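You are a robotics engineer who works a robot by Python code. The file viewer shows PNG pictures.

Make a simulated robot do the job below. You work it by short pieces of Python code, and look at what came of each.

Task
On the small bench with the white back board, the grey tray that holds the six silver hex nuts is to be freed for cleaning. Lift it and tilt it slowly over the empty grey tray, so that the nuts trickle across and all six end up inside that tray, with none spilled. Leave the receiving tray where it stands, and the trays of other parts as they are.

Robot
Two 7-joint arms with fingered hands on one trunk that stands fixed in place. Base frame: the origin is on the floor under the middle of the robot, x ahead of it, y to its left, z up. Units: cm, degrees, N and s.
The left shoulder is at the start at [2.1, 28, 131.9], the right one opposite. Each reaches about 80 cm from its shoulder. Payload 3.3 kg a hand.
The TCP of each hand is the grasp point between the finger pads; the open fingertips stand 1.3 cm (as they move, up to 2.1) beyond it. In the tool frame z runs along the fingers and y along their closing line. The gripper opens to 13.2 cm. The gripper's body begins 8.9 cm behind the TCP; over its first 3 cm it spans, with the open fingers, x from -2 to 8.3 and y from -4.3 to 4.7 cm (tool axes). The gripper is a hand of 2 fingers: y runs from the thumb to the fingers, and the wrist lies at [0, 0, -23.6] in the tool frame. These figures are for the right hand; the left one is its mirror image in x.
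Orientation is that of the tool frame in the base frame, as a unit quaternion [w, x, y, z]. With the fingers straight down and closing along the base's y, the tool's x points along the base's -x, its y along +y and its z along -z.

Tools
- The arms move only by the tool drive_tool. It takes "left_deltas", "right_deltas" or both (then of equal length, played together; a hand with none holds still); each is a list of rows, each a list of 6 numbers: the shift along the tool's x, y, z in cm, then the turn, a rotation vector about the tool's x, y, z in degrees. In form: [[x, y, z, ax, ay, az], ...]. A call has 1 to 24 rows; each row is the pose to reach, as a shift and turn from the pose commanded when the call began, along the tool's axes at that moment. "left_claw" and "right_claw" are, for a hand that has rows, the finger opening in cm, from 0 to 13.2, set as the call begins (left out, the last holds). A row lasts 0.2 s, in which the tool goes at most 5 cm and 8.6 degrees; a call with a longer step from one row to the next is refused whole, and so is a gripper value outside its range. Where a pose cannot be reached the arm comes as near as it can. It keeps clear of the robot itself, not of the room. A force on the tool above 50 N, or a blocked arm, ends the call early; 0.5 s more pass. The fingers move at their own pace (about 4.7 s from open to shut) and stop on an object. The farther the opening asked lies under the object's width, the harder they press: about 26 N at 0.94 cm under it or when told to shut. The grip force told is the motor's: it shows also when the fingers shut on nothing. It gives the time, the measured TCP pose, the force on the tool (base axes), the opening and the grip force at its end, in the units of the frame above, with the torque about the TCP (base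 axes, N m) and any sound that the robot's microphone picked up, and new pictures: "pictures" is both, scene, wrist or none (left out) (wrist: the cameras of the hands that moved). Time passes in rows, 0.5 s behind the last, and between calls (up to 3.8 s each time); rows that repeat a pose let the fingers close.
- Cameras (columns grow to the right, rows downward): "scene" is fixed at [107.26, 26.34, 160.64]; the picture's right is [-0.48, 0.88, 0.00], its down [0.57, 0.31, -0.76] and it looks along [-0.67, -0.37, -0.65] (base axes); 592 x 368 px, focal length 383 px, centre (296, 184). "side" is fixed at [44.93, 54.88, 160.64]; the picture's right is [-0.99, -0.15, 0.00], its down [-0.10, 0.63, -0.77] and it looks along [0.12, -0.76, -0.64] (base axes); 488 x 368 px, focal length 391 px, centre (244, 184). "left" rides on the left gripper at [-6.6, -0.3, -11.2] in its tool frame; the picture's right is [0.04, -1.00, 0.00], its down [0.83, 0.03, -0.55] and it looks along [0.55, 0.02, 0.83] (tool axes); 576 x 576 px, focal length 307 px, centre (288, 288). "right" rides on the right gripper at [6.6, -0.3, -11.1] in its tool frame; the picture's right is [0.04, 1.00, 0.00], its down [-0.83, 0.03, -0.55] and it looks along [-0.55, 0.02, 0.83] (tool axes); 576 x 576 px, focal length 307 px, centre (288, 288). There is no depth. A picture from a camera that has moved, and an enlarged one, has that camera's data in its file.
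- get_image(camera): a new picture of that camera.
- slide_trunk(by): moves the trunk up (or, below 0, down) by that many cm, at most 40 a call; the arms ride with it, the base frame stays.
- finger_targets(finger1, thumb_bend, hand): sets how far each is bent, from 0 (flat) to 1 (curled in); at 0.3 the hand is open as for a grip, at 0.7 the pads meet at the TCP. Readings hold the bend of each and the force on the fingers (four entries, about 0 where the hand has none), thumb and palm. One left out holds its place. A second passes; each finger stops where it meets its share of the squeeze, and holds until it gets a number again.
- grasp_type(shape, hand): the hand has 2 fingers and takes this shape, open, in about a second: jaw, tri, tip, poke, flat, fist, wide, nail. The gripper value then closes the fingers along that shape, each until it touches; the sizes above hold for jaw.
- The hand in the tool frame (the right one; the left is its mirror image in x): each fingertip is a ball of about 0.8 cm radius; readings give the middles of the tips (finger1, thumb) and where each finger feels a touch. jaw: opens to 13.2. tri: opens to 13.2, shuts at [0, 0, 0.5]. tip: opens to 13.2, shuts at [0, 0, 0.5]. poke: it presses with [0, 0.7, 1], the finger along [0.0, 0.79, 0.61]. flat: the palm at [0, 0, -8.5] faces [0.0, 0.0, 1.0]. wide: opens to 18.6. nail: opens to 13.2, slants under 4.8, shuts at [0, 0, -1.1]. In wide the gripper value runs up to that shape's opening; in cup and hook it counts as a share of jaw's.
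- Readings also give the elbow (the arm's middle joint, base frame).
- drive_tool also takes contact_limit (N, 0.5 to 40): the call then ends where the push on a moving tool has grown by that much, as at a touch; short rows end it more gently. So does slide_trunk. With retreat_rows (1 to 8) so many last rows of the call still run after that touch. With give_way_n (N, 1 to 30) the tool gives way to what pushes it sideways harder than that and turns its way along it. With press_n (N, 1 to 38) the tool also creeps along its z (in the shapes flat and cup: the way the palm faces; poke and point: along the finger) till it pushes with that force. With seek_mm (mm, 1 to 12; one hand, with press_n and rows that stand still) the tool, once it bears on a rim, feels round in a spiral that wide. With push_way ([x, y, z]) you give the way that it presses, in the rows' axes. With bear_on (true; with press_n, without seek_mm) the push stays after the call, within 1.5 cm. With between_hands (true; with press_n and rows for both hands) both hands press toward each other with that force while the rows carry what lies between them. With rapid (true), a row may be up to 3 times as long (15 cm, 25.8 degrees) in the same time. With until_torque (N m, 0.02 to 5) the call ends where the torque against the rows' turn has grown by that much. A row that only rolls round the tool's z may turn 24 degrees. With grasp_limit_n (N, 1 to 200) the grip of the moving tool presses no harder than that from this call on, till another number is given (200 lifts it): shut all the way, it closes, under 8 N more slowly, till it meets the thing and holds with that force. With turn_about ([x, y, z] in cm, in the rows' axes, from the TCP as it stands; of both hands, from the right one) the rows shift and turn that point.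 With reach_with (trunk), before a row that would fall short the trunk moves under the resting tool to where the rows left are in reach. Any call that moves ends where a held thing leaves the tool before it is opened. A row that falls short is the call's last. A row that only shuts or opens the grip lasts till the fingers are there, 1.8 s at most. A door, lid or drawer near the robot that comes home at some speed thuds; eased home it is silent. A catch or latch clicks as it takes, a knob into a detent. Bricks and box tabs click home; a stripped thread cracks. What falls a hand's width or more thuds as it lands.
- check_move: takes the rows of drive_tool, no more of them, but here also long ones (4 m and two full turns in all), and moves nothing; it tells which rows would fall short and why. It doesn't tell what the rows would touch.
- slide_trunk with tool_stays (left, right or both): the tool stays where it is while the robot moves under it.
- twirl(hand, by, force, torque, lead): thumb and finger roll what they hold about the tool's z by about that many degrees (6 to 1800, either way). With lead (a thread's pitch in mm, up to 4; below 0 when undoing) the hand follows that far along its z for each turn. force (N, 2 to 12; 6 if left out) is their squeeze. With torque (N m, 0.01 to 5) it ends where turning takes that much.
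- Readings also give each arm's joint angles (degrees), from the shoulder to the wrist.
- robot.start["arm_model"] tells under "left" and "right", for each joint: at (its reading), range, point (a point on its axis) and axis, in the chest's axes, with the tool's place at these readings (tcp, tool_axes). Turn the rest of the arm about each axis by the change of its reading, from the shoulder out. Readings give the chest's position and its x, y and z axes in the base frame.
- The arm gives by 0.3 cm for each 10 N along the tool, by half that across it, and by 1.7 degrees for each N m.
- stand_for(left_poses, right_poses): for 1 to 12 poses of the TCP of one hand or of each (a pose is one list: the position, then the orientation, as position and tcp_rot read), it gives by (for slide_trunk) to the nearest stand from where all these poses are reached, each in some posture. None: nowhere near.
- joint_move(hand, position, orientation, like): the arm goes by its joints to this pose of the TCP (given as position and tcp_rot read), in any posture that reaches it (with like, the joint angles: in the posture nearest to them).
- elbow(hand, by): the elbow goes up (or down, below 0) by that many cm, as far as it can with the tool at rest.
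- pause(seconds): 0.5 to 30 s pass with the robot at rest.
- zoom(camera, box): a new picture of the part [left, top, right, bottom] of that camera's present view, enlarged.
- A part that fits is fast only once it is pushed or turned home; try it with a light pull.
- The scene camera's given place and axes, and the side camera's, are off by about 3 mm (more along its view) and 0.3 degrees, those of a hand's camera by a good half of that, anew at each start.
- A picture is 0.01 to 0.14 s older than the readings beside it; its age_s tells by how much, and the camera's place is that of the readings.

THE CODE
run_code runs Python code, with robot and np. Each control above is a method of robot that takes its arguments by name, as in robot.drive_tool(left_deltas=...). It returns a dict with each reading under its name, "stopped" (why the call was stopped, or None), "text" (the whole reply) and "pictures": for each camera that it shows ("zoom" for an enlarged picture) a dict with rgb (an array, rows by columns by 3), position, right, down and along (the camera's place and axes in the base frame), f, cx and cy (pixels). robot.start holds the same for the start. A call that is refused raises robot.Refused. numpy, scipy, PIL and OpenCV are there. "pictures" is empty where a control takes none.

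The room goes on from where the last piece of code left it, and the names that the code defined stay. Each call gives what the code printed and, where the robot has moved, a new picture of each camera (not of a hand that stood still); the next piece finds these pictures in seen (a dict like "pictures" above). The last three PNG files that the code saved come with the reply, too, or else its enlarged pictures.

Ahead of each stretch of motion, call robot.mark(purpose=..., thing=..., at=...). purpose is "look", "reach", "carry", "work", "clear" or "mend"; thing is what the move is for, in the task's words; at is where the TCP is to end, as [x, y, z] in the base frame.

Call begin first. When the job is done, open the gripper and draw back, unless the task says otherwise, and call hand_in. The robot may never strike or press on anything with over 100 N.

Request:
begin()

```text
The code runs in /workdir/runs/start0.
clock: 0.0
left_position: [37.95, 15.08, 130.83]
left_tcp_rot: [-0.001, 0.0, 1.0, 0.001]
left_wrist_force: [0.7, 0.9, 0.7]
left_ft_torque: [-0.01, 0.0, -0.01]
left_width: 13.17
left_gripper_force: 0.1
left_shape: jaw
left_bend: [0.3, 0.3]
left_finger forces: [0.0, 0.0, 0.0, 0.0, 0.0, 0.0]
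left_fingertips: [[0.06, 7.31, 0.52], [-0.05, -7.49, 0.47]]
left_joint angles: [149.2, 0.4, -126.8, 73.4, -83.4, 65.1, -124.0]
left_elbow: [18.59, 25.84, 155.85]
right_position: [41.12, -23.47, 130.8]
right_tcp_rot: [-0.001, 0.001, 1.0, 0.0]
right_wrist_force: [0.5, -0.1, -0.6]
right_ft_torque: [-0.01, -0.01, 0.01]
right_width: 13.19
right_gripper_force: 0.1
right_shape: jaw
right_bend: [0.3, 0.3]
right_finger forces: [0.0, 0.0, 0.1, 0.0, 0.1, 0.0]
right_fingertips: [[0.02, 7.36, 0.49], [0.03, -7.44, 0.57]]
right_joint angles: [148.5, 4.3, -141.1, 68.8, -84.0, 67.4, 39.4]
right_elbow: [19.28, -28.3, 155.63]
trunk travel left (down, up): [-60.0, 16.1]
chest position: [0.6, 0.12, 131.75]
chest axes: [[1.0, -0.0004, -0.0085], [0.0004, 1.0, 0.0003], [0.0085, -0.0003, 1.0]]
at 0 s; pictures: scene, right, left, side
```

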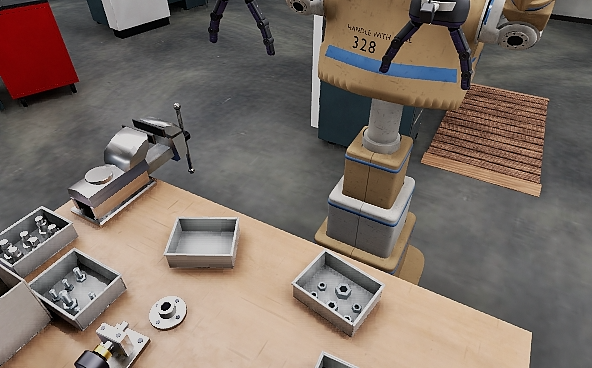

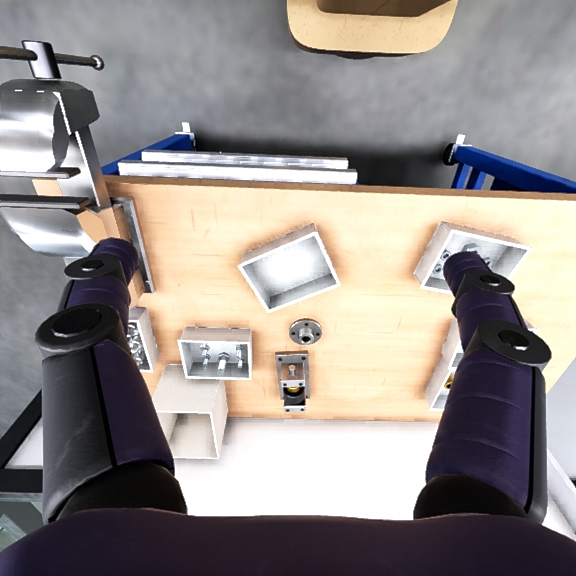

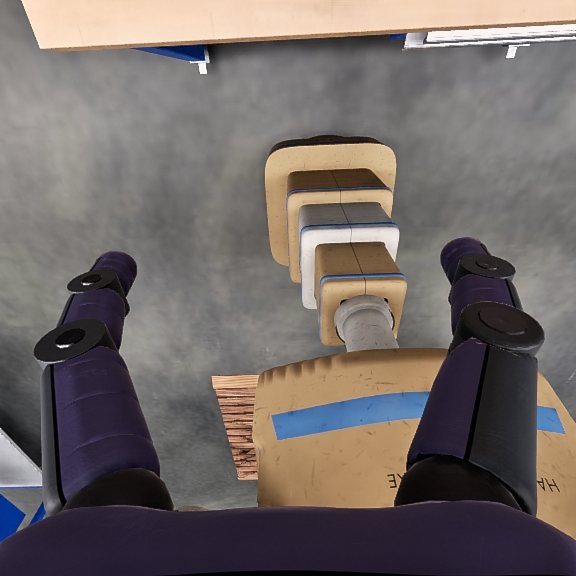

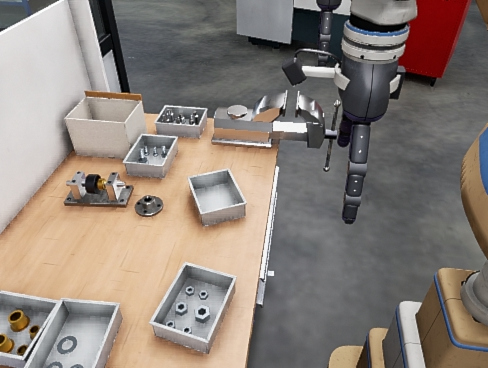

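```python
print(robot.start.keys())
P=robot.start['pictures']
for k,v in P.items():
    print(k,{a:b for a,b in v.items() if a!='rgb'})
print(robot.start['arm_model'])
z1=robot.zoom(camera='scene',box=[280,240,400,345])
z2=robot.zoom(camera='side',box=[140,250,250,360])
z3=robot.zoom(camera='scene',box=[150,195,255,285])
print({a:b for a,b in z1['pictures']['zoom'].items() if a!='rgb'}, z1['pictures']['zoom']['rgb'].shape)
```

```text
dict_keys(['stopped', 'text', 'clock', 'left_position', 'left_tcp_rot', 'left_wrist_force', 'left_ft_torque', 'left_width', 'left_gripper_force', 'left_shape', 'left_bend', 'left_finger forces', 'left_fingertips', 'left_joint angles', 'left_elbow', 'right_position', 'right_tcp_rot', 'right_wrist_force', 'right_ft_torque', 'right_width', 'right_gripper_force', 'right_shape', 'right_bend', 'right_finger forces', 'right_fingertips', 'right_joint angles', 'right_elbow', 'trunk travel left (down, up)', 'chest position', 'chest axes', 'pictures', 'arm_model'])
scene {'position': array([107.26,  26.34, 160.64]), 'right': array([-0.4803,  0.8771,  0.    ]), 'down': array([ 0.5671,  0.3106, -0.7629]), 'along': array([-0.6691, -0.3664, -0.6466]), 'f': 383.0, 'cx': 296.0, 'cy': 184.0, 'age_s': 0.101}
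right {'position': array([ 34.67, -23.67, 141.88]), 'right': array([-3.990e-02,  9.992e-01,  9.000e-04]), 'down': array([0.8333, 0.0328, 0.5518]), 'along': array([ 0.5514,  0.0227, -0.834 ]), 'f': 307.4, 'cx': 288.0, 'cy': 288.0, 'age_s': 0.03}
left {'position': array([ 44.77,  14.65, 141.91]), 'right': array([-0.0402, -0.9992, -0.001 ]), 'down': array([-0.8321,  0.033 ,  0.5536]), 'along': array([-0.5531,  0.0231, -0.8327]), 'f': 307.4, 'cx': 288.0, 'cy': 288.0, 'age_s': 0.046}
side {'position': array([ 44.93,  54.88, 160.64]), 'right': array([-0.9885, -0.1511,  0.    ]), 'down': array([-0.0967,  0.6325, -0.7685]), 'along': array([ 0.1161, -0.7597, -0.6398]), 'f': 391.3, 'cx': 244.0, 'cy': 184.0, 'age_s': 0.077}
{'left': {'at': [149.2, 0.36, -126.81, 73.36, -83.43, 65.09, -124.04], 'range': [[-66.0, 170.0], [-23.0, 147.0], [-147.0, 147.0], [2.0, 144.0], [-84.0, 84.0], [-115.0, 115.0], [-172.0, 172.0]], 'point': [[1.54, 21.46, 0.09], [1.54, 28.06, 0.09], [5.98, 28.12, 7.61], [17.83, 25.99, 24.3], [31.51, 11.5, 26.06], [36.86, 15.09, 23.14], [36.92, 15.09, 17.64]], 'axis': [[0.0, -1.0, 0.0003], [-0.8608, 0.0002, 0.509], [-0.509, -0.0066, -0.8608], [0.6872, 0.599, -0.4109], [-0.3392, -0.2356, -0.9107], [-0.5595, 0.8288, -0.006], [-0.0109, -0.0001, 0.9999]], 'slides': [False, False, False, False, False, False, False], 'tcp': [37.12, 15.09, -0.49], 'tool_axes': [[-0.9999, 0.0003, -0.0109], [0.0003, 1.0, 0.0001], [0.0109, 0.0001, -0.9999]]}, 'right': {'at': [148.46, 4.27, -141.1, 68.75, -84.0, 67.42, 39.43], 'range': [[-66.0, 170.0], [-23.0, 147.0], [-147.0, 147.0], [2.0, 144.0], [-84.0, 84.0], [-115.0, 115.0], [-172.0, 172.0]], 'point': [[1.54, -21.38, 0.1], [1.54, -27.98, 0.1], [6.07, -28.63, 7.54], [18.59, -28.37, 23.87], [35.69, -18.19, 25.87], [39.87, -23.24, 23.2], [39.93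, -23.24, 17.7]], 'axis': [[0.0, -1.0, 0.0003], [0.8541, -0.0002, -0.5201], [0.5187, -0.0742, 0.8517], [-0.5062, 0.7762, 0.3759], [0.2338, -0.296, 0.9261], [0.7727, 0.6347, 0.0079], [0.0107, -0.0007, -0.9999]], 'slides': [False, False, False, False, False, False, False], 'tcp': [40.12, -23.25, -0.43], 'tool_axes': [[-0.9999, 0.0005, -0.0107], [0.0005, 1.0, -0.0007], [0.0107, -0.0007, -0.9999]]}}
{'position': array([107.26,  26.34, 160.64]), 'right': array([-0.4803,  0.8771,  0.    ]), 'down': array([ 0.5671,  0.3106, -0.7629]), 'along': array([-0.6691, -0.3664, -0.6466]), 'f': 1342.5, 'cx': 141.8, 'cy': -196.3, 'age_s': 0.101} (368, 592, 3)
at 0 s; pictures: 002_zoom.png, 003_zoom.png, 004_zoom.png
```

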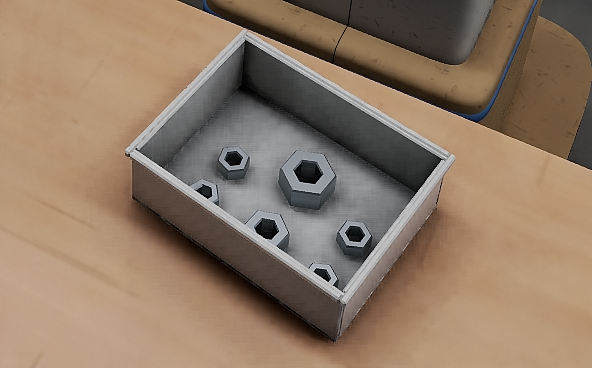

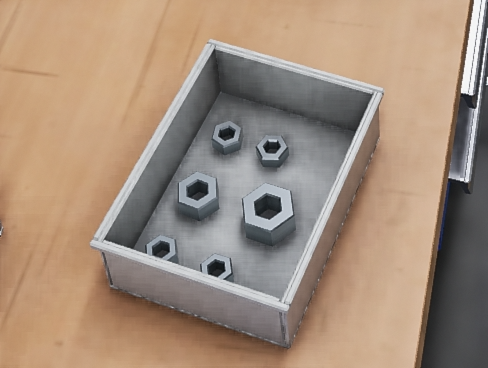

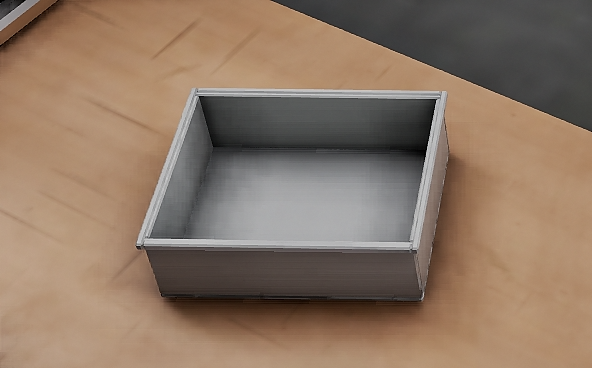

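```python
z4=robot.zoom(camera='side',box=[170,155,260,235])
z5=robot.zoom(camera='right',box=[225,205,355,335])
z6=robot.zoom(camera='right',box=[400,195,540,335])
Z=[z['pictures']['zoom'] for z in (z1,z2,z3,z4,z5,z6)]
for z in Z: print(z['f'],z['cx'],z['cy'],z['rgb'].shape)
```

```text
1342.5 141.8 -196.3 (368, 592, 3)
1309.2 407.9 -220.8 (368, 488, 3)
1566.2 678.3 -45.0 (368, 592, 3)
1800.2 377.4 133.4 (368, 488, 3)
1362.0 279.1 367.8 (576, 576, 3)
1264.7 -460.8 382.6 (576, 576, 3)
at 0 s; pictures: 005_zoom.png, 006_zoom.png, 007_zoom.png
```

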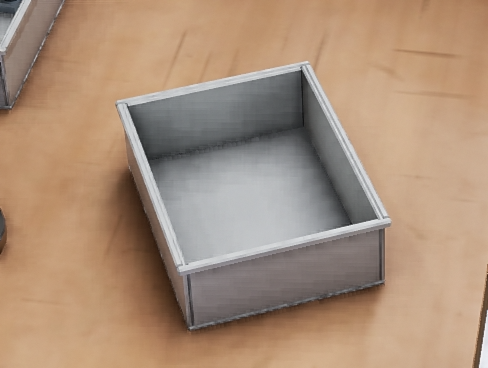

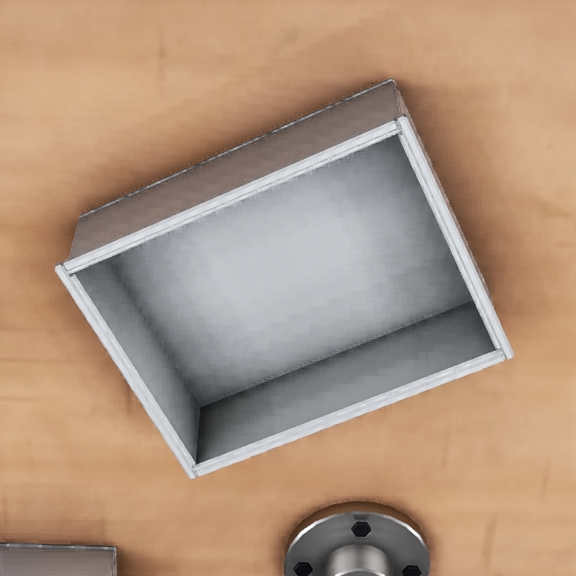

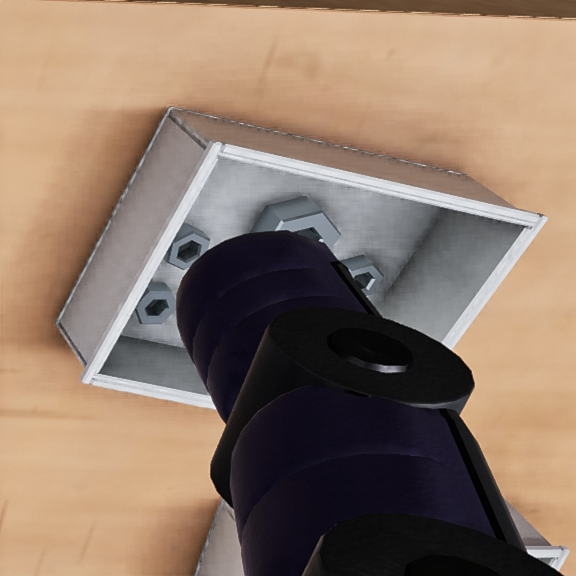

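```python
from scipy.spatial.transform import Rotation as Rot
np.set_printoptions(precision=2,suppress=True)
def ray(c,p):
    d=c['along']+c['right']*(p[0]-c['cx'])/c['f']+c['down']*(p[1]-c['cy'])/c['f']
    return np.array(c['position']),d/np.linalg.norm(d)
def tri(obs):
    A=np.zeros((3,3));b=np.zeros(3);R=[]
    for c,p in obs:
        o,d=ray(c,p);M=np.eye(3)-np.outer(d,d);A+=M;b+=M@o;R.append((o,M))
    X=np.linalg.solve(A,b)
    return X,np.array([np.linalg.norm(M@(X-o)) for o,M in R])
def proj(c,X):
    v=np.array(X)-c['position'];z=v@c['along']
    return np.stack([c['cx']+c['f']*(v@c['right'])/z,c['cy']+c['f']*(v@c['down'])/z],-1)
def onz(c,p,z):
    o,d=ray(c,p);return o+d*(z-o[2])/d[2]
S=[tri([(Z[0],(246,31)),(Z[1],(383,91)),(Z[5],(215,142))]),
tri([(Z[0],(454,157)),(Z[1],(288,309)),(Z[5],(547,216))]),
tri([(Z[0],(343,301)),(Z[1],(91,244))]),
tri([(Z[0],(126,152)),(Z[1],(210,41)),(Z[5],(83,381))])]
D=[tri([(Z[2],(193,88)),(Z[3],(308,62)),(Z[4],(55,267))]),
tri([(Z[2],(447,92)),(Z[3],(390,221)),(Z[4],(405,117))]),
tri([(Z[2],(417,249)),(Z[3],(180,271)),(Z[4],(513,357))]),
tri([(Z[2],(136,246)),(Z[3],(116,102)),(Z[4],(192,478))])]
for T in (S,D):
    for x in T: print(x)
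    p=np.array([x[0] for x in T]);print('c',p.mean(0))
    for i in range(4):
        e=p[(i+1)%4]-p[i];print(np.linalg.norm(e),np.degrees(np.arctan2(e[1],e[0])))
print('bottom')
print(tri([(Z[0],(337,342)),(Z[1],(109,288))]))
print(tri([(Z[0],(132,197)),(Z[5],(57,322))]))
print(tri([(Z[1],(380,137)),(Z[5],(170,107))]))
print(tri([(Z[2],(423,300)),(Z[3],(189,330))]))
print(tri([(Z[4],(393,79)),(Z[3],(384,284))]))
```

```text
(array([54.07,  4.98, 92.99]), array([0.07, 0.08, 0.05]))
(array([56.81, 20.04, 93.09]), array([0.16, 0.04, 0.15]))
(array([68.69, 17.75, 92.98]), array([0.16, 0.16]))
(array([65.92,  2.76, 93.01]), array([0.13, 0.08, 0.06]))
c [61.37 11.38 93.02]
15.304318057370583 79.69269295053111
12.095374676680427 -10.90177810767127
15.249208361493508 -100.46509167221214
12.05244089869359 169.356982547046
(array([ 62.44, -31.73,  92.99]), array([0.09, 0.09, 0.03]))
(array([ 55.31, -18.01,  93.05]), array([0.06, 0.06, 0.06]))
(array([ 65.98, -12.42,  93.07]), array([0.1 , 0.08, 0.05]))
(array([ 73.17, -26.09,  92.98]), array([0.1 , 0.06, 0.04]))
c [ 64.22 -22.06  93.02]
15.463883915398547 117.45054475300729
12.043016901959428 27.62087158193807
15.449576200109766 -62.240636952205485
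12.12632662376756 -152.3111571138469
bottom
(array([68.39, 17.74, 88.16]), array([0.11, 0.11]))
(array([65.62,  3.02, 88.26]), array([0.15, 0.15]))
(array([54.34,  5.2 , 88.29]), array([0.01, 0.01]))
(array([ 65.85, -12.82,  88.14]), array([0.08, 0.08]))
(array([ 55.69, -18.05,  88.05]), array([0., 0.]))
at 0 s; pictures: none, as the robot has not moved
```

```python
a=robot.zoom(camera='scene',box=[360,0,490,100])
b=robot.zoom(camera='scene',box=[195,0,290,62])
c=robot.zoom(camera='side',box=[270,10,430,230])
H=[z['pictures']['zoom'] for z in (a,b,c)]
```

```text
at 0 s; pictures: 008_zoom.png, 009_zoom.png, 010_zoom.png
```

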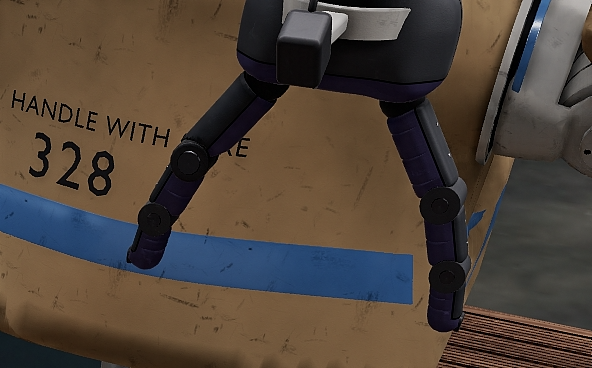

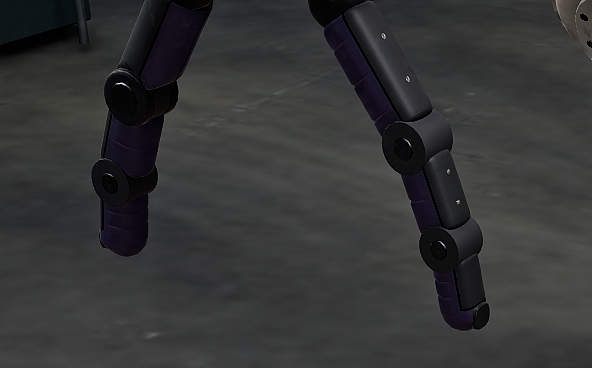

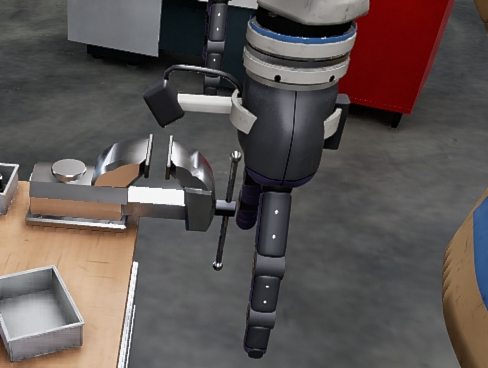

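```python
def onx(c,p,x):
    o,d=ray(c,p);return o+d*(x-o[0])/d[0]
L0=np.array(robot.start['left_position']);R0=np.array(robot.start['right_position'])
for p,dx in [((186,162),1.1),((151,217),1),((146,254),0),((263,80),0),((439,205),1.1),((444,278),1),((445,316),0),((403,100),0)]:
    print(p,onx(H[0],p,L0[0]+dx)-L0)
for p,dx in [((122,98),1.1),((109,182),1),((124,234),0),((402,148),1.1),((437,250),1),((460,308),0)]:
    print(p,onx(H[1],p,R0[0]+dx)-R0)
# nuts
for a_,b_ in [((307,171),(268,205)),((233,158),(272,146)),((203,192),(227,132)),((266,229),(197,188)),((353,234),(216,266)),((322,273),(161,247))]:
    print(tri([(Z[0],a_),(Z[1],b_)]))
print(np.linalg.norm(onz(Z[0],(279,167),90)-onz(Z[0],(336,175),90)))
sc=P['scene'];sd=P['side'];rc=P['right']
print('edge',onz(sc,(155,180),88),onz(sc,(531,332),88),onz(rc,(200,180),88),onz(rc,(560,193),88))
print('back',onz(rc,(250,418),88),onz(rc,(430,421),88),onz(sd,(0,235),88),onz(sd,(70,155),88))
print('others',onz(sd,(121,303),93),onz(sd,(62,299),93),onz(sd,(98,366),93),onz(sd,(149,206),88.5),onz(sd,(178,137),93),onz(sd,(163,167),93),onz(sd,(126,206),88),onz(sd,(65,203),88))
print('vise',onz(sd,(212,143),88),onz(sd,(272,146),88))
```

```text
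(186, 162) [ 1.1  -5.98  4.74]
(151, 217) [ 1.   -7.3   1.71]
(146, 254) [ 0.   -7.53 -0.66]
(263, 80) [ 0.   -3.33  8.66]
(439, 205) [1.1  5.77 4.87]
(444, 278) [1.   6.88 1.58]
(445, 316) [ 0.    7.35 -0.64]
(403, 100) [0.   2.96 8.74]
(122, 98) [ 1.1  -5.52  4.81]
(109, 182) [ 1.   -6.74  1.69]
(124, 234) [-0.   -7.23 -0.58]
(402, 148) [1.1  6.17 4.9 ]
(437, 250) [1.   7.29 1.67]
(460, 308) [-0.    7.47 -0.64]
(array([60.01, 12.1 , 90.02]), array([0.09, 0.09]))
(array([60.89,  7.51, 89.32]), array([0.09, 0.09]))
(array([63.99,  6.96, 89.35]), array([0.07, 0.07]))
(array([64.67, 11.47, 89.73]), array([0.05, 0.05]))
(array([62.25, 16.09, 89.31]), array([0.07, 0.07]))
(array([65.71, 15.54, 89.64]), array([0.1, 0.1]))
3.500027702205622
edge [ 50.59 -52.43  88.  ] [49.8  48.86 88.  ] [ 48.82 -38.07  88.  ] [48.55 24.46 88.  ]
back [116.17 -31.47  88.  ] [115.6   21.48  88.  ] [115.6   -2.36  88.  ] [115.07 -37.27  88.  ]
others [75.7  14.63 93.  ] [87.71 15.54 93.  ] [74.77 27.13 93.  ] [ 81.97 -17.73  88.5 ] [ 81.31 -45.21  93.  ] [ 81.17 -29.43  93.  ] [ 88.4  -17.29  88.  ] [105.39 -15.91  88.  ]
vise [ 71.82 -50.79  88.  ] [ 51.97 -52.05  88.  ]
at 0 s; pictures: none, as the robot has not moved
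```

```python
def q_of(R):
    q=Rot.from_matrix(R).as_quat();return [float(q[3]),float(q[0]),float(q[1]),float(q[2])]
def R_of(q): return Rot.from_quat([q[1],q[2],q[3],q[0]]).as_matrix()
def Rz(a): return Rot.from_euler('z',a,degrees=True).as_matrix()
def Ry(a): return Rot.from_euler('y',a,degrees=True).as_matrix()
def Rx(a): return Rot.from_euler('x',a,degrees=True).as_matrix()
RD=np.diag([-1.,1,-1])
def tool(yaw,lean,flip=False):
    # points along yaw, lean from vertical
    return Rz(yaw)@Ry(-lean)@RD@(Rz(180) if flip else np.eye(3))
Sc=np.array([61.37,11.38,93.02]);Dc=np.array([64.22,-22.06,93.02])
def sf(hand,poses):
    r=robot.stand_for(**{hand+'_poses':[list(map(float,p))+q_of(R) for p,R in poses]})
    return r
print(sf('right',[(Sc-[0,0,1],tool(79.6,0))]))
for hand in ('right','left'):
    for lean in (-60,-45,-30,0,30,45,60):
        print(hand,lean,[sf(hand,[(Sc-[0,0,1],tool(79.6,lean,f))]).get('by') for f in (False,True)])
for x in (55,60,65,70,75,80,85,90):
    print(x,sf('right',[([x,-28,95],tool(0,0))]).get('by'))
```

```text
{'stopped': None, 'text': 'by: None', 'by': None, 'pictures': {}}
right -60 [None, None]
right -45 [None, None]
right -30 [None, None]
right 0 [None, None]
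right 30 [None, None]
right 45 [None, None]
right 60 [None, None]
left -60 [None, None]
left -45 [None, None]
left -30 [None, None]
left 0 [None, None]
left 30 [None, None]
left 45 [None, None]
left 60 [None, None]
55 -10.0
60 None
65 None
70 None
75 None
80 None
85 None
90 None
at 0 s; pictures: scene, side
```

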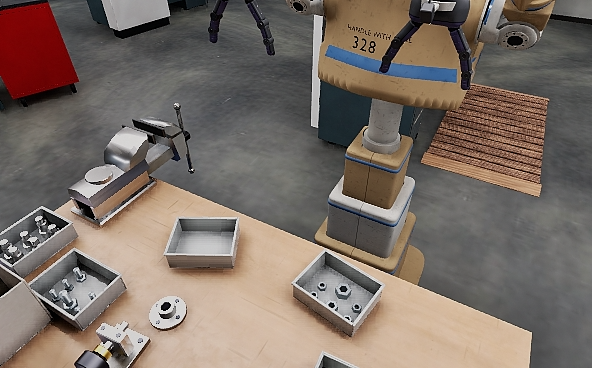

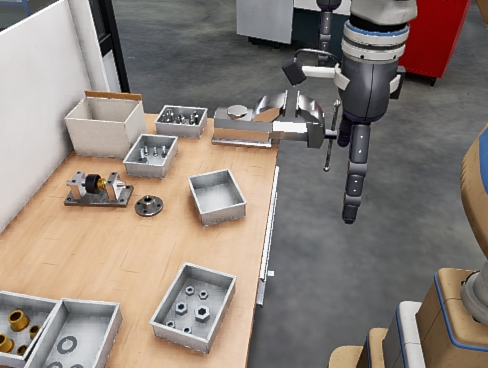

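```python
AM=robot.start['arm_model']['right']
q0=np.array(AM['at']);rng=np.array(AM['range']);pts=np.array(AM['point']);axs=np.array(AM['axis']);axs/=np.linalg.norm(axs,axis=1)[:,None]
CP=np.array(robot.start['chest position']);CA=np.array(robot.start['chest axes']).T
def rotv(a,t):
    K=np.array([[0,-a[2],a[1]],[a[2],0,-a[0]],[-a[1],a[0],0]]);return np.eye(3)+np.sin(t)*K+(1-np.cos(t))*K@K
def fk(q,dz=0):
    R=np.eye(3);t=np.zeros(3);J=[];A=[]
    for i in range(7):
        J.append(R@pts[i]+t);A.append(R@axs[i])
        Ri=rotv(axs[i],np.radians(q[i]-q0[i]));ti=pts[i]-Ri@pts[i]
        t=R@ti+t;R=R@Ri
    p=R@np.array(AM['tcp'])+t;Rt=R@np.array(AM['tool_axes']).T
    o=CP+[0,0,dz]
    return CA@p+o,CA@Rt,np.array(J)@CA.T+o,np.array(A)@CA.T
p,R,J,A=fk(q0);print(p,R,J)
for e in (2,10,15,20,30):
    q=q0.copy();q[3]=e;q[4]=0
    p,R,J,A=fk(q);print(e,np.linalg.norm(J[5]-J[1]))
u=np.array([np.cos(np.radians(79.45)),np.sin(np.radians(79.45)),0]);v=np.array([u[1],-u[0],0]);ez=np.array([0,0,1.])
sh=J[1]
for al in (55,60,65):
  for s in (0,1,2):
    out=[]
    for sk in (4,6,8,10,12,14):
        R=tool(79.45-sk,al,True);p=Sc-s*u-[0,0,1.2]
        w=p-23.6*R[:,2]
        out.append((sk,round(float(np.linalg.norm((w-sh)[:2])),1),sf('right',[(p,R)])['by']))
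    print(al,s,out)
```

```text
[ 40.71 -23.15 130.97] [[-1.  0.  0.]
 [ 0.  1. -0.]
 [-0. -0. -1.]] [[  2.13 -21.26 131.83]
 [  2.13 -27.86 131.83]
 [  6.72 -28.51 139.23]
 [ 19.38 -28.26 155.45]
 [ 36.5  -18.09 157.31]
 [ 40.66 -23.14 154.6 ]
 [ 40.67 -23.14 149.1 ]]
2 56.08825512639714
10 56.27852668526141
15 56.25843052016868
20 56.13140830625891
30 55.557761725345806
55 0 [(4, 58.1, None), (6, 57.6, None), (8, 57.1, None), (10, 56.6, None), (12, 56.1, None), (14, 55.6, None)]
55 1 [(4, 57.6, None), (6, 57.1, None), (8, 56.5, None), (10, 56.0, None), (12, 55.5, None), (14, 55.1, -30.0)]
55 2 [(4, 57.1, None), (6, 56.6, None), (8, 56.0, None), (10, 55.5, None), (12, 55.0, -30.0), (14, 54.5, -30.0)]
60 0 [(4, 57.5, None), (6, 56.9, None), (8, 56.4, None), (10, 55.8, None), (12, 55.3, -30.0), (14, 54.8, -30.0)]
60 1 [(4, 57.0, None), (6, 56.4, None), (8, 55.8, None), (10, 55.3, -30.0), (12, 54.8, -30.0), (14, 54.3, -30.0)]
60 2 [(4, 56.5, None), (6, 55.9, None), (8, 55.3, -30.0), (10, 54.8, -30.0), (12, 54.3, -30.0), (14, 53.7, -30.0)]
65 0 [(4, 57.0, None), (6, 56.4, None), (8, 55.8, -40.0), (10, 55.2, -40.0), (12, 54.6, -40.0), (14, 54.1, -40.0)]
65 1 [(4, 56.5, None), (6, 55.9, -40.0), (8, 55.3, -40.0), (10, 54.7, -40.0), (12, 54.1, -40.0), (14, 53.6, -40.0)]
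65 2 [(4, 56.0, -40.0), (6, 55.4, -40.0), (8, 54.8, -40.0), (10, 54.2, -40.0), (12, 53.6, -40.0), (14, 53.1, -40.0)]
at 0 s; pictures: scene, side
```

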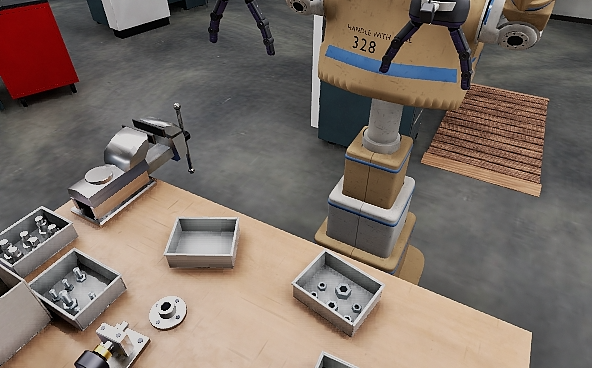

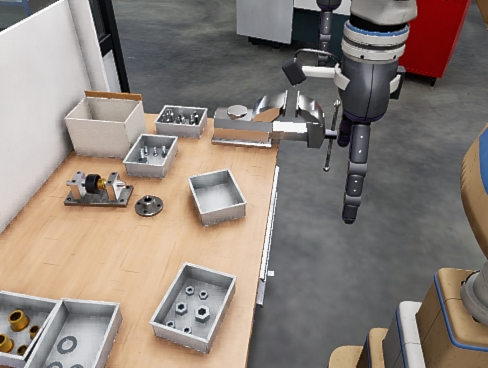

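```python
from scipy.spatial.transform import Slerp
def RV(a,deg): return Rot.from_rotvec(np.array(a)/np.linalg.norm(a)*np.radians(deg)).as_matrix()
def rows_of(poses,cmd):
    p0,R0_=cmd
    return [[float(x) for x in np.r_[R0_.T@(p-p0),Rot.from_matrix(R0_.T@R).as_rotvec(degrees=True)]] for p,R in poses]
cmd=(np.array(robot.start['right_position']),R_of(robot.start['right_tcp_rot']))
T0=np.c_[v,u,ez]   # tray axes (v,u,w), origin: rim middle
Rg=RV(v,15)@tool(-10.55,50)
pg=Sc-7.3*u+0.3*v+[0,0,-2.1]
print(Rg,pg,pg-23.6*Rg[:,2])
def hd(a): return np.array([np.cos(np.radians(a)),np.sin(np.radians(a)),0])
corner=np.array([5.6,7.25,0])
def trayR(th,Pdir=112,rho=30): return RV(hd(Pdir+90),th)@Rz(Pdir+rho-90)
G=(T0.T@(pg-Sc),T0.T@Rg)
def tcp_from(Rt,loc,world,G_=None):
    g=G_ or G
    return world+Rt@(g[0]-loc),Rt@g[1]
poses=[(pg+[-3,-1,7],Rg),(pg,Rg),(pg+[0,-1,4],Rg),(pg+[0,-10,8],Rg)]
poses.append(tcp_from(trayR(0,85),np.zeros(3),Dc+[0,0,8]))
for th,Pd,off,z in [(20,92,6,100),(40,100,3,99),(60,108,0,97.5),(80,112,-2,95.5),(100,112,-2,94),(120,112,-2,93),(140,112,-2,93),(155,112,-2,93)]:
    poses.append(tcp_from(trayR(th,Pd),corner,np.r_[Dc[:2],z]+off*hd(117.6)+2*hd(27.6)))
for p,R in poses:
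    w=p-23.6*R[:,2];print(p,w,np.linalg.norm(w-sh+[0,0,10]).round(1))
r=robot.check_move(right_deltas=rows_of([(p+[0,0,10],R) for p,R in poses],cmd));print(r['text'])
def ik(p,R,q,dz,it=60):
    q=q.copy()
    for _ in range(it):
        pp,RR,J,A=fk(q,dz)
        e=np.r_[(p-pp)/25,Rot.from_matrix(R@RR.T).as_rotvec()]
        if np.linalg.norm(e)<1e-3:break
        Jm=np.r_[np.cross(A,pp-J).T/25,A.T]
        W=np.ones(7)
        for k in range(3):
            Jw=Jm*W;dq=np.degrees(Jw.T@np.linalg.solve(Jw@Jw.T+1e-3*np.eye(6),e))
            bad=((q+dq<rng[:,0])&(q<rng[:,0]+1))|((q+dq>rng[:,1])&(q>rng[:,1]-1))
            if not bad.any():break
            W[bad]=0
        dq*=min(1,5/np.abs(dq).max());q=np.clip(q+dq,rng[:,0],rng[:,1])
    return q,np.linalg.norm(e),J
q=q0
for p,R in poses:
    q,e,J=ik(p,R,q,-10);print(q.round(0),round(e,3),J[3],J[4])
```

```text
[[-0.6   0.18  0.78]
 [ 0.31  0.95  0.02]
 [-0.74  0.26 -0.62]] [60.33  4.15 90.92] [ 41.84   3.6  105.57]
[57.33  3.15 97.92] [ 38.84   2.6  112.57] 48.6
[60.33  4.15 90.92] [ 41.84   3.6  105.57] 53.2
[60.33  3.15 94.92] [ 41.84   2.6  109.57] 51.5
[60.33 -5.85 98.92] [ 41.84  -6.4  113.57] 45.9
[ 67.58 -28.55  98.92] [ 52.85 -39.75 113.57] 52.7
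[ 66.42 -30.76 103.24] [ 52.97 -37.91 121.27] 51.8
[ 69.51 -30.84 107.19] [ 56.04 -33.33 126.41] 54.4
[ 71.46 -29.29 109.66] [ 56.44 -27.36 127.76] 54.6
[ 71.18 -26.27 110.15] [ 53.88 -20.03 124.95] 52.4
[ 69.19 -21.36 109.38] [ 50.28 -11.11 119.09] 51.1
[ 67.23 -16.52 107.26] [ 47.45  -4.11 110.7 ] 52.4
[ 65.54 -12.32 104.41] [ 45.74   0.12 101.18] 55.8
[ 64.56  -9.91 101.35] [45.32  1.16 93.33] 59.3
right hand would fall short: row 1, 12, 13 (row 1: the arm would meet the robot's body; short by 3.1 cm and 4.0 degrees; the last pose is in reach with the trunk moved by -20.0 cm; with reach_with the robot looks for a place from which the rows are in reach)
right fingertips at the last pose, as now bent (base frame): [[63.3, -15.7, 107.3], [66.3, -4.1, 116.0]]
[ 104.  -23. -125.   62.  -56.  -22.  108.] 0.001 [ 27.66 -14.37 126.52] [ 35.33   2.39 118.76]
[  82.  -23. -111.   37.  -45.  -36.   73.] 0.0 [ 27.47 -14.06 117.03] [ 39.44   1.09 111.78]
[  88.  -19. -107.   47.  -52.  -37.   78.] 0.0 [ 28.81 -16.   119.95] [ 39.69   0.29 115.95]
[  95.    1. -104.   74.  -59.  -40.   85.] 0.0 [ 31.25 -25.88 123.76] [ 40.18  -8.34 120.21]
[  95.   34. -120.   51.  -15.   26.   25.] 0.0 [ 27.63 -42.18 122.56] [ 46.86 -40.49 117.32]
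[ 110.   29. -132.   54.  -27.   27.   16.] 0.0 [ 27.7  -40.23 128.83] [ 47.23 -37.59 125.45]
[ 111.   12. -146.   34.  -31.   37.    6.] 0.0 [ 29.96 -32.3  129.69] [ 49.93 -31.22 129.35]
[ 106.   -0. -146.   17.  -44.   34.  -16.] 0.004 [ 30.79 -26.06 127.4 ] [ 50.5  -24.18 130.23]
[ 110.    0. -131.   38.  -54.   -1.  -27.] 0.0 [ 30.19 -25.74 129.82] [ 48.74 -18.24 129.52]
[ 107.  -12. -136.   43.  -62.  -19.  -19.] 0.0 [ 29.63 -19.94 127.9 ] [ 45.72  -8.72 124.  ]
[  90.  -23. -126.   25.  -65.  -49.  -37.] 0.0 [ 28.03 -14.38 120.06] [ 43.88  -2.65 116.66]
[  73.  -23. -120.   21.  -20.  -80.  -88.] 0.0 [ 26.4  -14.23 112.82] [ 41.51  -3.13 105.86]
[  64.  -23. -136.   18.    0.  -84. -105.] 0.093 [ 24.35 -14.68 108.12] [38.87 -5.07 98.27]
at 0 s; pictures: scene, side
```

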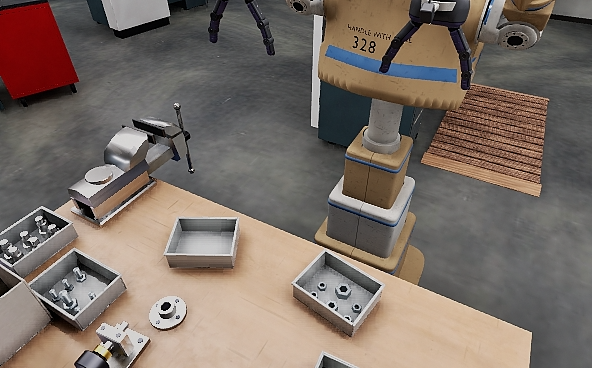

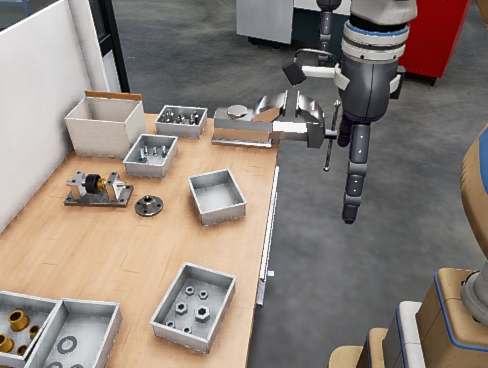

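```python
from scipy.interpolate import CubicSpline, PchipInterpolator
from scipy.spatial.transform import RotationSpline
def smooth(keys,n,ts=None,ease=(True,True)):
    ps=np.array([k[0] for k in keys]);Rs=Rot.from_matrix([k[1] for k in keys])
    if ts is None:
        d=[max(np.linalg.norm(ps[i+1]-ps[i])/5,np.degrees((Rs[i].inv()*Rs[i+1]).magnitude())/8.6) for i in range(len(keys)-1)]
        ts=np.r_[0,np.cumsum(d)]/sum(d)
    cs=PchipInterpolator(ts,ps);rs=RotationSpline(ts,Rs)
    w=np.ones(n);m=max(1,min(3,n//3))
    for i in range(m):
        if ease[0]: w[i]*=(i+1)/(m+1)
        if ease[1]: w[-1-i]*=(i+1)/(m+1)
    s=np.clip(np.cumsum(w)/w.sum(),0,1)
    return [(cs(t),rs(t).as_matrix()) for t in s]
def steps(poses,c):
    a=[c]+poses
    return max(np.linalg.norm(a[i+1][0]-a[i][0]) for i in range(len(poses))),max(np.degrees(Rot.from_matrix(a[i][1].T@a[i+1][1]).magnitude()) for i in range(len(poses)))
BY=-10
pre=(pg-3*v+[0,0,5.5],Rz(8)@Rg)
c10=(cmd[0]+[0,0,BY],cmd[1])
mid=(np.array([50.5,-8,107.5]),Rz(14)@RV(v,8)@tool(-10.55,30))
app=smooth([c10,mid,pre],14);print(steps(app,c10))
up=lambda L:[(p-[0,0,BY],R) for p,R in L]
print(robot.check_move(right_deltas=rows_of(up(app+[(pg,Rg)]),cmd))['text'])
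poses=[mid,pre,(pg,Rg),(pg+[0,0,2],Rg),(pg+[0,-1,5],Rz(5)@Rg),(pg+[0,-10,8],Rz(12)@Rg)]
poses.append(tcp_from(trayR(0,85,26),np.zeros(3),Dc+[0,0,8]))
for th,Pd,off,o2,z in [(20,88,5,3,101),(40,94,3,1,99.5),(60,102,0,1,97.5),(80,112,-2,1,95.5),(100,120,-2,2,94),(120,125,-2,2,93),(140,128,-2,2,93),(155,130,-2,2,93)]:
    poses.append(tcp_from(trayR(th,Pd,26),corner,np.r_[Dc[:2],z]+off*hd(117.6)+o2*hd(27.6)))
print(robot.check_move(right_deltas=rows_of(up(poses),cmd))['text'])
q=q0
for p,R in poses:
    q,e,J=ik(p,R,q,BY);w=p-23.6*R[:,2];print(q.round(0),round(e,3),p,w,np.linalg.norm(w-sh-[0,0,BY]).round(1))
```

```text
(np.float64(3.697401657572421), np.float64(5.313153100140376))
right hand would fall short: row 15 (row 15: the arm would meet the robot's body; short by 5.2 cm and 7.0 degrees; another posture of the arm reaches the last pose; with reach_with the robot looks for a place from which the rows are in reach)
right fingertips at the last pose, as now bent (base frame): [[61.9, 11.4, 102.6], [59.3, -2.7, 98.8]]
right hand would fall short: row 3 (row 3: the arm would meet the robot's body; short by 6.3 cm and 8.0 degrees; another posture of the arm reaches the last pose; with reach_with the robot looks for a place from which the rows are in reach)
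right fingertips at the last pose, as now bent (base frame): [[60.9, -17.6, 107.2], [59.2, -5.9, 116.1]]
[ 125.   10. -114.   94.  -58.    4.   85.] 0.0 [ 50.5  -8.  107.5] [ 38.89 -11.55 127.74] 40.7
[ 102.  -19. -124.   66.  -49.  -26.   97.] 0.0 [57.38  4.7  96.42] [ 39.14   1.58 111.07] 48.5
[  81.  -23. -110.   37.  -45.  -36.   72.] 0.0 [60.33  4.15 90.92] [ 41.84   3.6  105.57] 53.2
[  84.  -22. -107.   40.  -48.  -37.   74.] 0.0 [60.33  4.15 92.92] [ 41.84   3.6  107.57] 52.6
[  90.  -14. -106.   55.  -50.  -36.   75.] 0.0 [60.33  3.15 95.92] [ 41.95   0.99 110.57] 50.4
[  97.   10. -108.   83.  -45.  -34.   71.] 0.0 [60.33 -5.85 98.92] [ 42.35 -10.23 113.57] 44.7
[  97.   37. -120.   59.  -16.   18.   28.] 0.0 [ 67.12 -28.77  98.92] [ 51.65 -38.91 113.57] 51.4
[ 113.   33. -129.   65.  -32.   15.   21.] 0.0 [ 65.65 -31.48 104.29] [ 50.93 -36.72 121.98] 49.6
[ 120.   22. -137.   61.  -40.   15.   13.] 0.001 [ 66.24 -31.94 107.79] [ 51.71 -32.31 126.38] 50.0
[ 119.    9. -145.   54.  -42.   13.    3.] 0.0 [ 68.66 -30.57 109.79] [ 53.01 -26.78 127.03] 51.2
[ 120.    3. -147.   62.  -44.   -3.   -4.] 0.0 [ 69.31 -27.16 110.3 ] [ 51.18 -21.07 124.13] 49.6
[ 118.   -6. -147.   71.  -50.  -24.   -4.] 0.001 [ 68.01 -21.57 109.53] [ 47.22 -14.62 118.27] 47.1
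[ 108.  -16. -147.   73.  -68.  -46.    2.] 0.0 [ 64.87 -17.16 107.39] [ 42.4  -10.41 109.98] 45.5
[  86.  -16. -135.   58.  -84.  -80.   -6.] 0.0 [ 61.76 -13.68 104.51] [ 39.11  -8.29 100.65] 46.9
[  72.  -21. -146.   42.  -76.  -90.  -15.] 0.0 [ 59.75 -11.86 101.41] [37.97 -8.5  92.97] 49.9
at 0 s; pictures: scene, side
```

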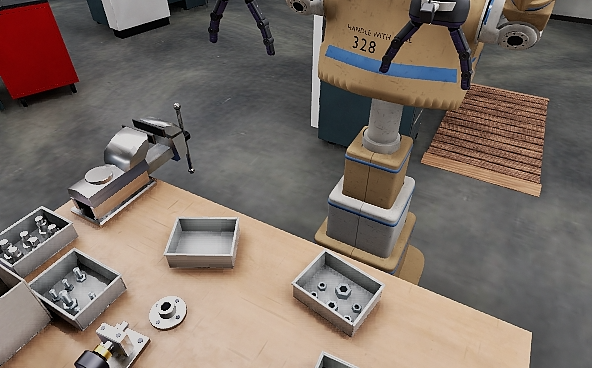

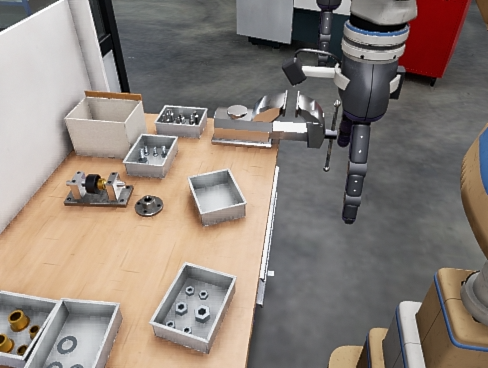

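```python
rr=rows_of(up([mid,pre,(pg,Rg)]),cmd)
print('left away:',robot.check_move(right_deltas=rr,left_deltas=[[0,12,0,0,0,0]]*3)['text'][:200])
for by in (-7,-10):
  for al,be in ((50,15),(50,22),(45,20),(45,25),(40,20)):
    R_=RV(v,be)@tool(-10.55,al)
    L=[mid,(pg-3*v+[0,0,5.5],Rz(8)@R_),(pg-1*v+[0,0,2.5],Rz(4)@R_),(pg,R_)]
    print(by,al,be,pg-23.6*R_[:,2],robot.check_move(right_deltas=rows_of([(p-[0,0,by],R) for p,R in L],cmd))['text'].split('\n')[0][:150])
```

```text
left away: right hand would fall short: row 3 (row 3: the arm would meet the robot's body; short by 6.3 cm and 8.0 degrees; another posture of the arm reaches the last pose; with reach_with the robot looks for a
-7 50 15 [ 41.84   3.6  105.57] right hand would fall short: row 3, 4 (row 3: the arm would meet the robot's body; short by 3.3 cm and 4.0 degrees; the last pose is in reach with the
-7 50 22 [ 41.51   1.87 104.99] right hand would fall short: row 4 (row 4: the arm would meet the robot's body; short by 1.4 cm and 2.0 degrees; another posture of the arm reaches th
-7 45 20 [ 42.88   1.59 106.6 ] right hand would fall short: row 4 (row 4: the arm would meet the robot's body; short by 1.7 cm and 2.0 degrees; another posture of the arm reaches th
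-7 45 25 [ 42.63   0.27 106.04] every row is in reach
-7 40 20 [ 44.28   0.85 107.91] right hand would fall short: row 4 (row 4: the arm would meet the robot's body; short by 2.1 cm and 3.0 degrees; another posture of the arm reaches th
-10 50 15 [ 41.84   3.6  105.57] right hand would fall short: row 3 (row 3: the arm would meet the robot's body; short by 3.6 cm and 4.0 degrees; another posture of the arm reaches th
-10 50 22 [ 41.51   1.87 104.99] right hand would fall short: row 4 (row 4: the arm would meet the robot's body; short by 0.8 cm and 1.0 degrees; another posture of the arm reaches th
-10 45 20 [ 42.88   1.59 106.6 ] right hand would fall short: row 4 (row 4: the arm would meet the robot's body; short by 1.4 cm and 2.0 degrees; another posture of the arm reaches th
-10 45 25 [ 42.63   0.27 106.04] every row is in reach
-10 40 20 [ 44.28   0.85 107.91] right hand would fall short: row 4 (row 4: the arm would meet the robot's body; short by 1.6 cm and 2.0 degrees; another posture of the arm reaches th
at 0 s; pictures: scene, side
```

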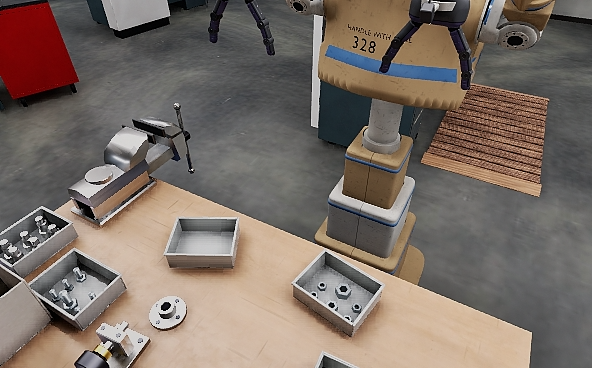

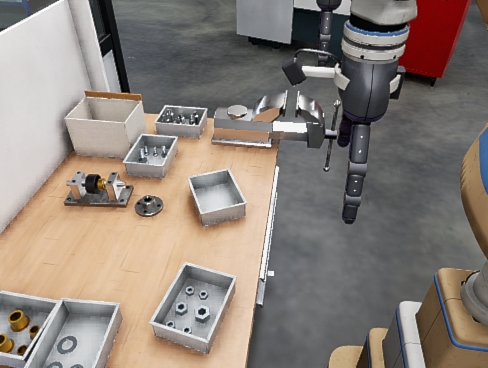

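```python
for by in (-10,-13,-15):
  for al,be,yw in ((50,15,0),(50,15,5),(50,20,0),(50,20,4),(55,18,3)):
    R_=Rz(yw)@RV(v,be)@tool(-10.55,al)
    for nm,m in (('mid',[mid]),('direct',[])):
        L=m+[(pg-3*v+[0,0,5.5],Rz(8)@R_),(pg-1*v+[0,0,2.5],Rz(4)@R_),(pg,R_),(pg+[0,0,2.5],R_)]
        print(by,al,be,yw,nm,pg-23.6*R_[:,2],robot.check_move(right_deltas=rows_of([(p-[0,0,by],R) for p,R in L],cmd))['text'].split('\n')[0][:125])
```

```text
-10 50 15 0 mid [ 41.84   3.6  105.57] right hand would fall short: row 3 (row 3: the arm would meet the robot's body; short by 3.6 cm and 4.0 degrees; another post
-10 50 15 0 direct [ 41.84   3.6  105.57] right hand would fall short: row 2 (row 2: the arm would meet the robot's body; short by 3.6 cm and 4.0 degrees; another post
-10 50 15 5 mid [ 41.95   1.99 105.57] right hand would fall short: row 4 (row 4: the arm would meet the robot's body; short by 1.5 cm and 2.0 degrees; another post
-10 50 15 5 direct [ 41.95   1.99 105.57] right hand would fall short: row 3 (row 3: the arm would meet the robot's body; short by 1.7 cm and 3.0 degrees; another post
-10 50 20 0 mid [ 41.61   2.36 105.17] right hand would fall short: row 4 (row 4: the arm would meet the robot's body; short by 1.8 cm and 3.0 degrees; another post
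-10 50 20 0 direct [ 41.61   2.36 105.17] right hand would fall short: row 3 (row 3: the arm would meet the robot's body; short by 2.3 cm and 3.0 degrees; another post
-10 50 20 4 mid [ 41.78   1.06 105.17] every row is in reach
-10 50 20 4 direct [ 41.78   1.06 105.17] every row is in reach
-10 55 18 3 mid [ 40.61   2.54 103.79] right hand would fall short: row 4 (row 4: the arm would meet the robot's body; short by 1.6 cm and 2.0 degrees; another post
-10 55 18 3 direct [ 40.61   2.54 103.79] right hand would fall short: row 3 (row 3: the arm would meet the robot's body; short by 1.7 cm and 3.0 degrees; another post
-13 50 15 0 mid [ 41.84   3.6  105.57] right hand would fall short: row 2 (row 2: the arm would meet the robot's body; short by 0.7 cm and 1.0 degrees; another post
-13 50 15 0 direct [ 41.84   3.6  105.57] right hand would fall short: row 1 (row 1: the arm would meet the robot's body; short by 0.6 cm and 1.0 degrees; another post
-13 50 15 5 mid [ 41.95   1.99 105.57] right hand would fall short: row 4 (row 4: the arm would meet the robot's body; short by 1.5 cm and 2.0 degrees; another post
-13 50 15 5 direct [ 41.95   1.99 105.57] right hand would fall short: row 3 (row 3: the arm would meet the robot's body; short by 1.5 cm and 2.0 degrees; another post
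-13 50 20 0 mid [ 41.61   2.36 105.17] right hand would fall short: row 4 (row 4: the arm would meet the robot's body; short by 1.7 cm and 3.0 degrees; another post
-13 50 20 0 direct [ 41.61   2.36 105.17] right hand would fall short: row 3 (row 3: the arm would meet the robot's body; short by 1.7 cm and 3.0 degrees; another post
-13 50 20 4 mid [ 41.78   1.06 105.17] every row is in reach
-13 50 20 4 direct [ 41.78   1.06 105.17] every row is in reach
-13 55 18 3 mid [ 40.61   2.54 103.79] right hand would fall short: row 4 (row 4: the arm would meet the robot's body; short by 1.5 cm and 2.0 degrees; another post
-13 55 18 3 direct [ 40.61   2.54 103.79] right hand would fall short: row 3 (row 3: the arm would meet the robot's body; short by 1.6 cm and 2.0 degrees; another post
-15 50 15 0 mid [ 41.84   3.6  105.57] right hand would fall short: row 2 (row 2: the arm would meet the robot's body; short by 0.7 cm and 1.0 degrees; another post
-15 50 15 0 direct [ 41.84   3.6  105.57] right hand would fall short: row 1 (row 1: the arm would meet the robot's body; short by 1.0 cm and 1.0 degrees; another post
-15 50 15 5 mid [ 41.95   1.99 105.57] right hand would fall short: row 4 (row 4: the arm would meet the robot's body; short by 0.9 cm and 1.0 degrees; another post
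-15 50 15 5 direct [ 41.95   1.99 105.57] right hand would fall short: row 3 (row 3: the arm would meet the robot's body; short by 0.9 cm and 1.0 degrees; another post
-15 50 20 0 mid [ 41.61   2.36 105.17] right hand would fall short: row 4 (row 4: the arm would meet the robot's body; short by 1.8 cm and 3.0 degrees; another post
-15 50 20 0 direct [ 41.61   2.36 105.17] right hand would fall short: row 3 (row 3: the arm would meet the robot's body; short by 2.3 cm and 3.0 degrees; another post
-15 50 20 4 mid [ 41.78   1.06 105.17] every row is in reach
-15 50 20 4 direct [ 41.78   1.06 105.17] every row is in reach
-15 55 18 3 mid [ 40.61   2.54 103.79] right hand would fall short: row 4 (row 4: the arm would meet the robot's body; short by 1.6 cm and 2.0 degrees; another post
-15 55 18 3 direct [ 40.61   2.54 103.79] right hand would fall short: row 3 (row 3: the arm would meet the robot's body; short by 1.7 cm and 3.0 degrees; another post
at 0 s; pictures: scene, side
```

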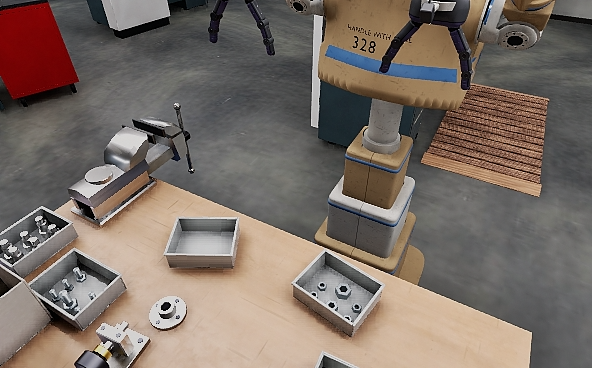

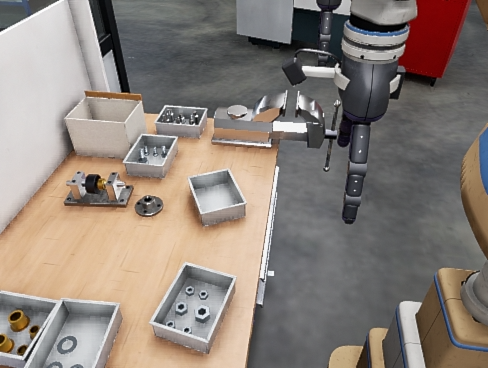

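```python
BY=-11
Rg=Rz(5)@RV(v,20)@tool(-10.55,48)
pg=Sc-7.3*u+0.2*v+[0,0,-2.0]
pre=(pg-3*v+[0,0,5.5],Rz(5)@Rg)
mid=(np.array([50.5,-7.5,107.5]),Rz(13)@RV(v,11)@tool(-10.55,28))
print(robot.check_move(right_deltas=rows_of(up([mid,pre,(pg,Rg)]),cmd))['text'])
robot.mark(purpose='reach',thing='grey tray with the six hex nuts',at=[float(x) for x in pg])
r=robot.slide_trunk(by=BY)
print(r['right_position'],r['right_tcp_rot'],r['chest position'],r['stopped'])
def meas(r): return np.array(r['right_position']),R_of(r['right_tcp_rot'])
cmd=meas(r)
def go(poses,**kw):
    global cmd,last
    r=robot.drive_tool(right_deltas=rows_of(poses,cmd),**kw);last=r
    m=meas(r)
    print('stopped',r['stopped'],'err',m[0]-poses[-1][0],Rot.from_matrix(m[1]@poses[-1][1].T).as_rotvec(degrees=True))
    cmd=poses[-1] if not r['stopped'] else m
    return r
app=smooth([cmd,mid,pre],15);print(steps(app,cmd))
ck=robot.check_move(right_deltas=rows_of(app,cmd))['text'];print(ck)
if 'every row' in ck:
    r=go(app,right_claw=4.0);print(r['text'])
```

```text
every row is in reach
right fingertips at the last pose, as now bent (base frame): [[61.1, 11.4, 104.3], [59.8, -2.5, 99.3]]
[41.12, -23.4, 119.72] [-0.001, 0.0, 1.0, 0.0] [0.77, -0.07, 120.87] None
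(np.float64(3.3305509767135395), np.float64(4.61376857579682))
every row is in reach
right fingertips at the last pose, as now bent (base frame): [[57.6, 11.9, 98.9], [57.5, -2.0, 93.8]]
stopped None err [0.11 0.17 0.02] [-0.23 -0.19 -0.01]
clock: 5.5
left_position: [38.16, 15.03, 119.76]
left_tcp_rot: [-0.001, 0.0, 1.0, 0.001]
left_wrist_force: [0.7, 0.7, -0.1]
left_ft_torque: [0.0, -0.01, 0.0]
left_width: 13.17
left_gripper_force: 0.0
left_shape: jaw
left_bend: [0.3, 0.3]
left_finger forces: [0.1, 0.0, 0.0, 0.1, 0.0, 0.0]
left_fingertips: [[0.06, 7.31, 0.52], [-0.05, -7.49, 0.47]]
left_joint angles: [156.7, 0.4, -135.5, 81.7, -62.0, 70.2, -108.9]
left_elbow: [16.44, 26.02, 146.61]
right_position: [57.39, 4.89, 96.54]
right_tcp_rot: [0.403, 0.074, 0.899, 0.155]
right_wrist_force: [-0.2, -0.4, -0.6]
right_ft_torque: [-0.02, 0.03, 0.0]
right_width: 4.0
right_gripper_force: 0.0
right_shape: jaw
right_bend: [0.58, 0.58]
right_finger forces: [0.0, 0.0, 0.1, 0.0, 0.1, 0.0]
right_fingertips: [[-0.03, 2.8, 0.44], [0.05, -2.81, 0.52]]
right_joint angles: [103.5, -11.8, -118.8, 73.1, -45.7, -28.2, 94.9]
right_elbow: [30.39, -19.64, 125.47]
right joints allow a turn about the tool's z of: [210.0, -30.0]
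trunk travel left (down, up): [-49.0, 27.1]
chest position: [0.93, 0.12, 120.77]
chest axes: [[0.9997, 0.0, -0.0259], [0.0, 1.0, -0.0006], [0.0259, 0.0006, 0.9997]]
at 6 s; pictures: scene, right, left, side
```

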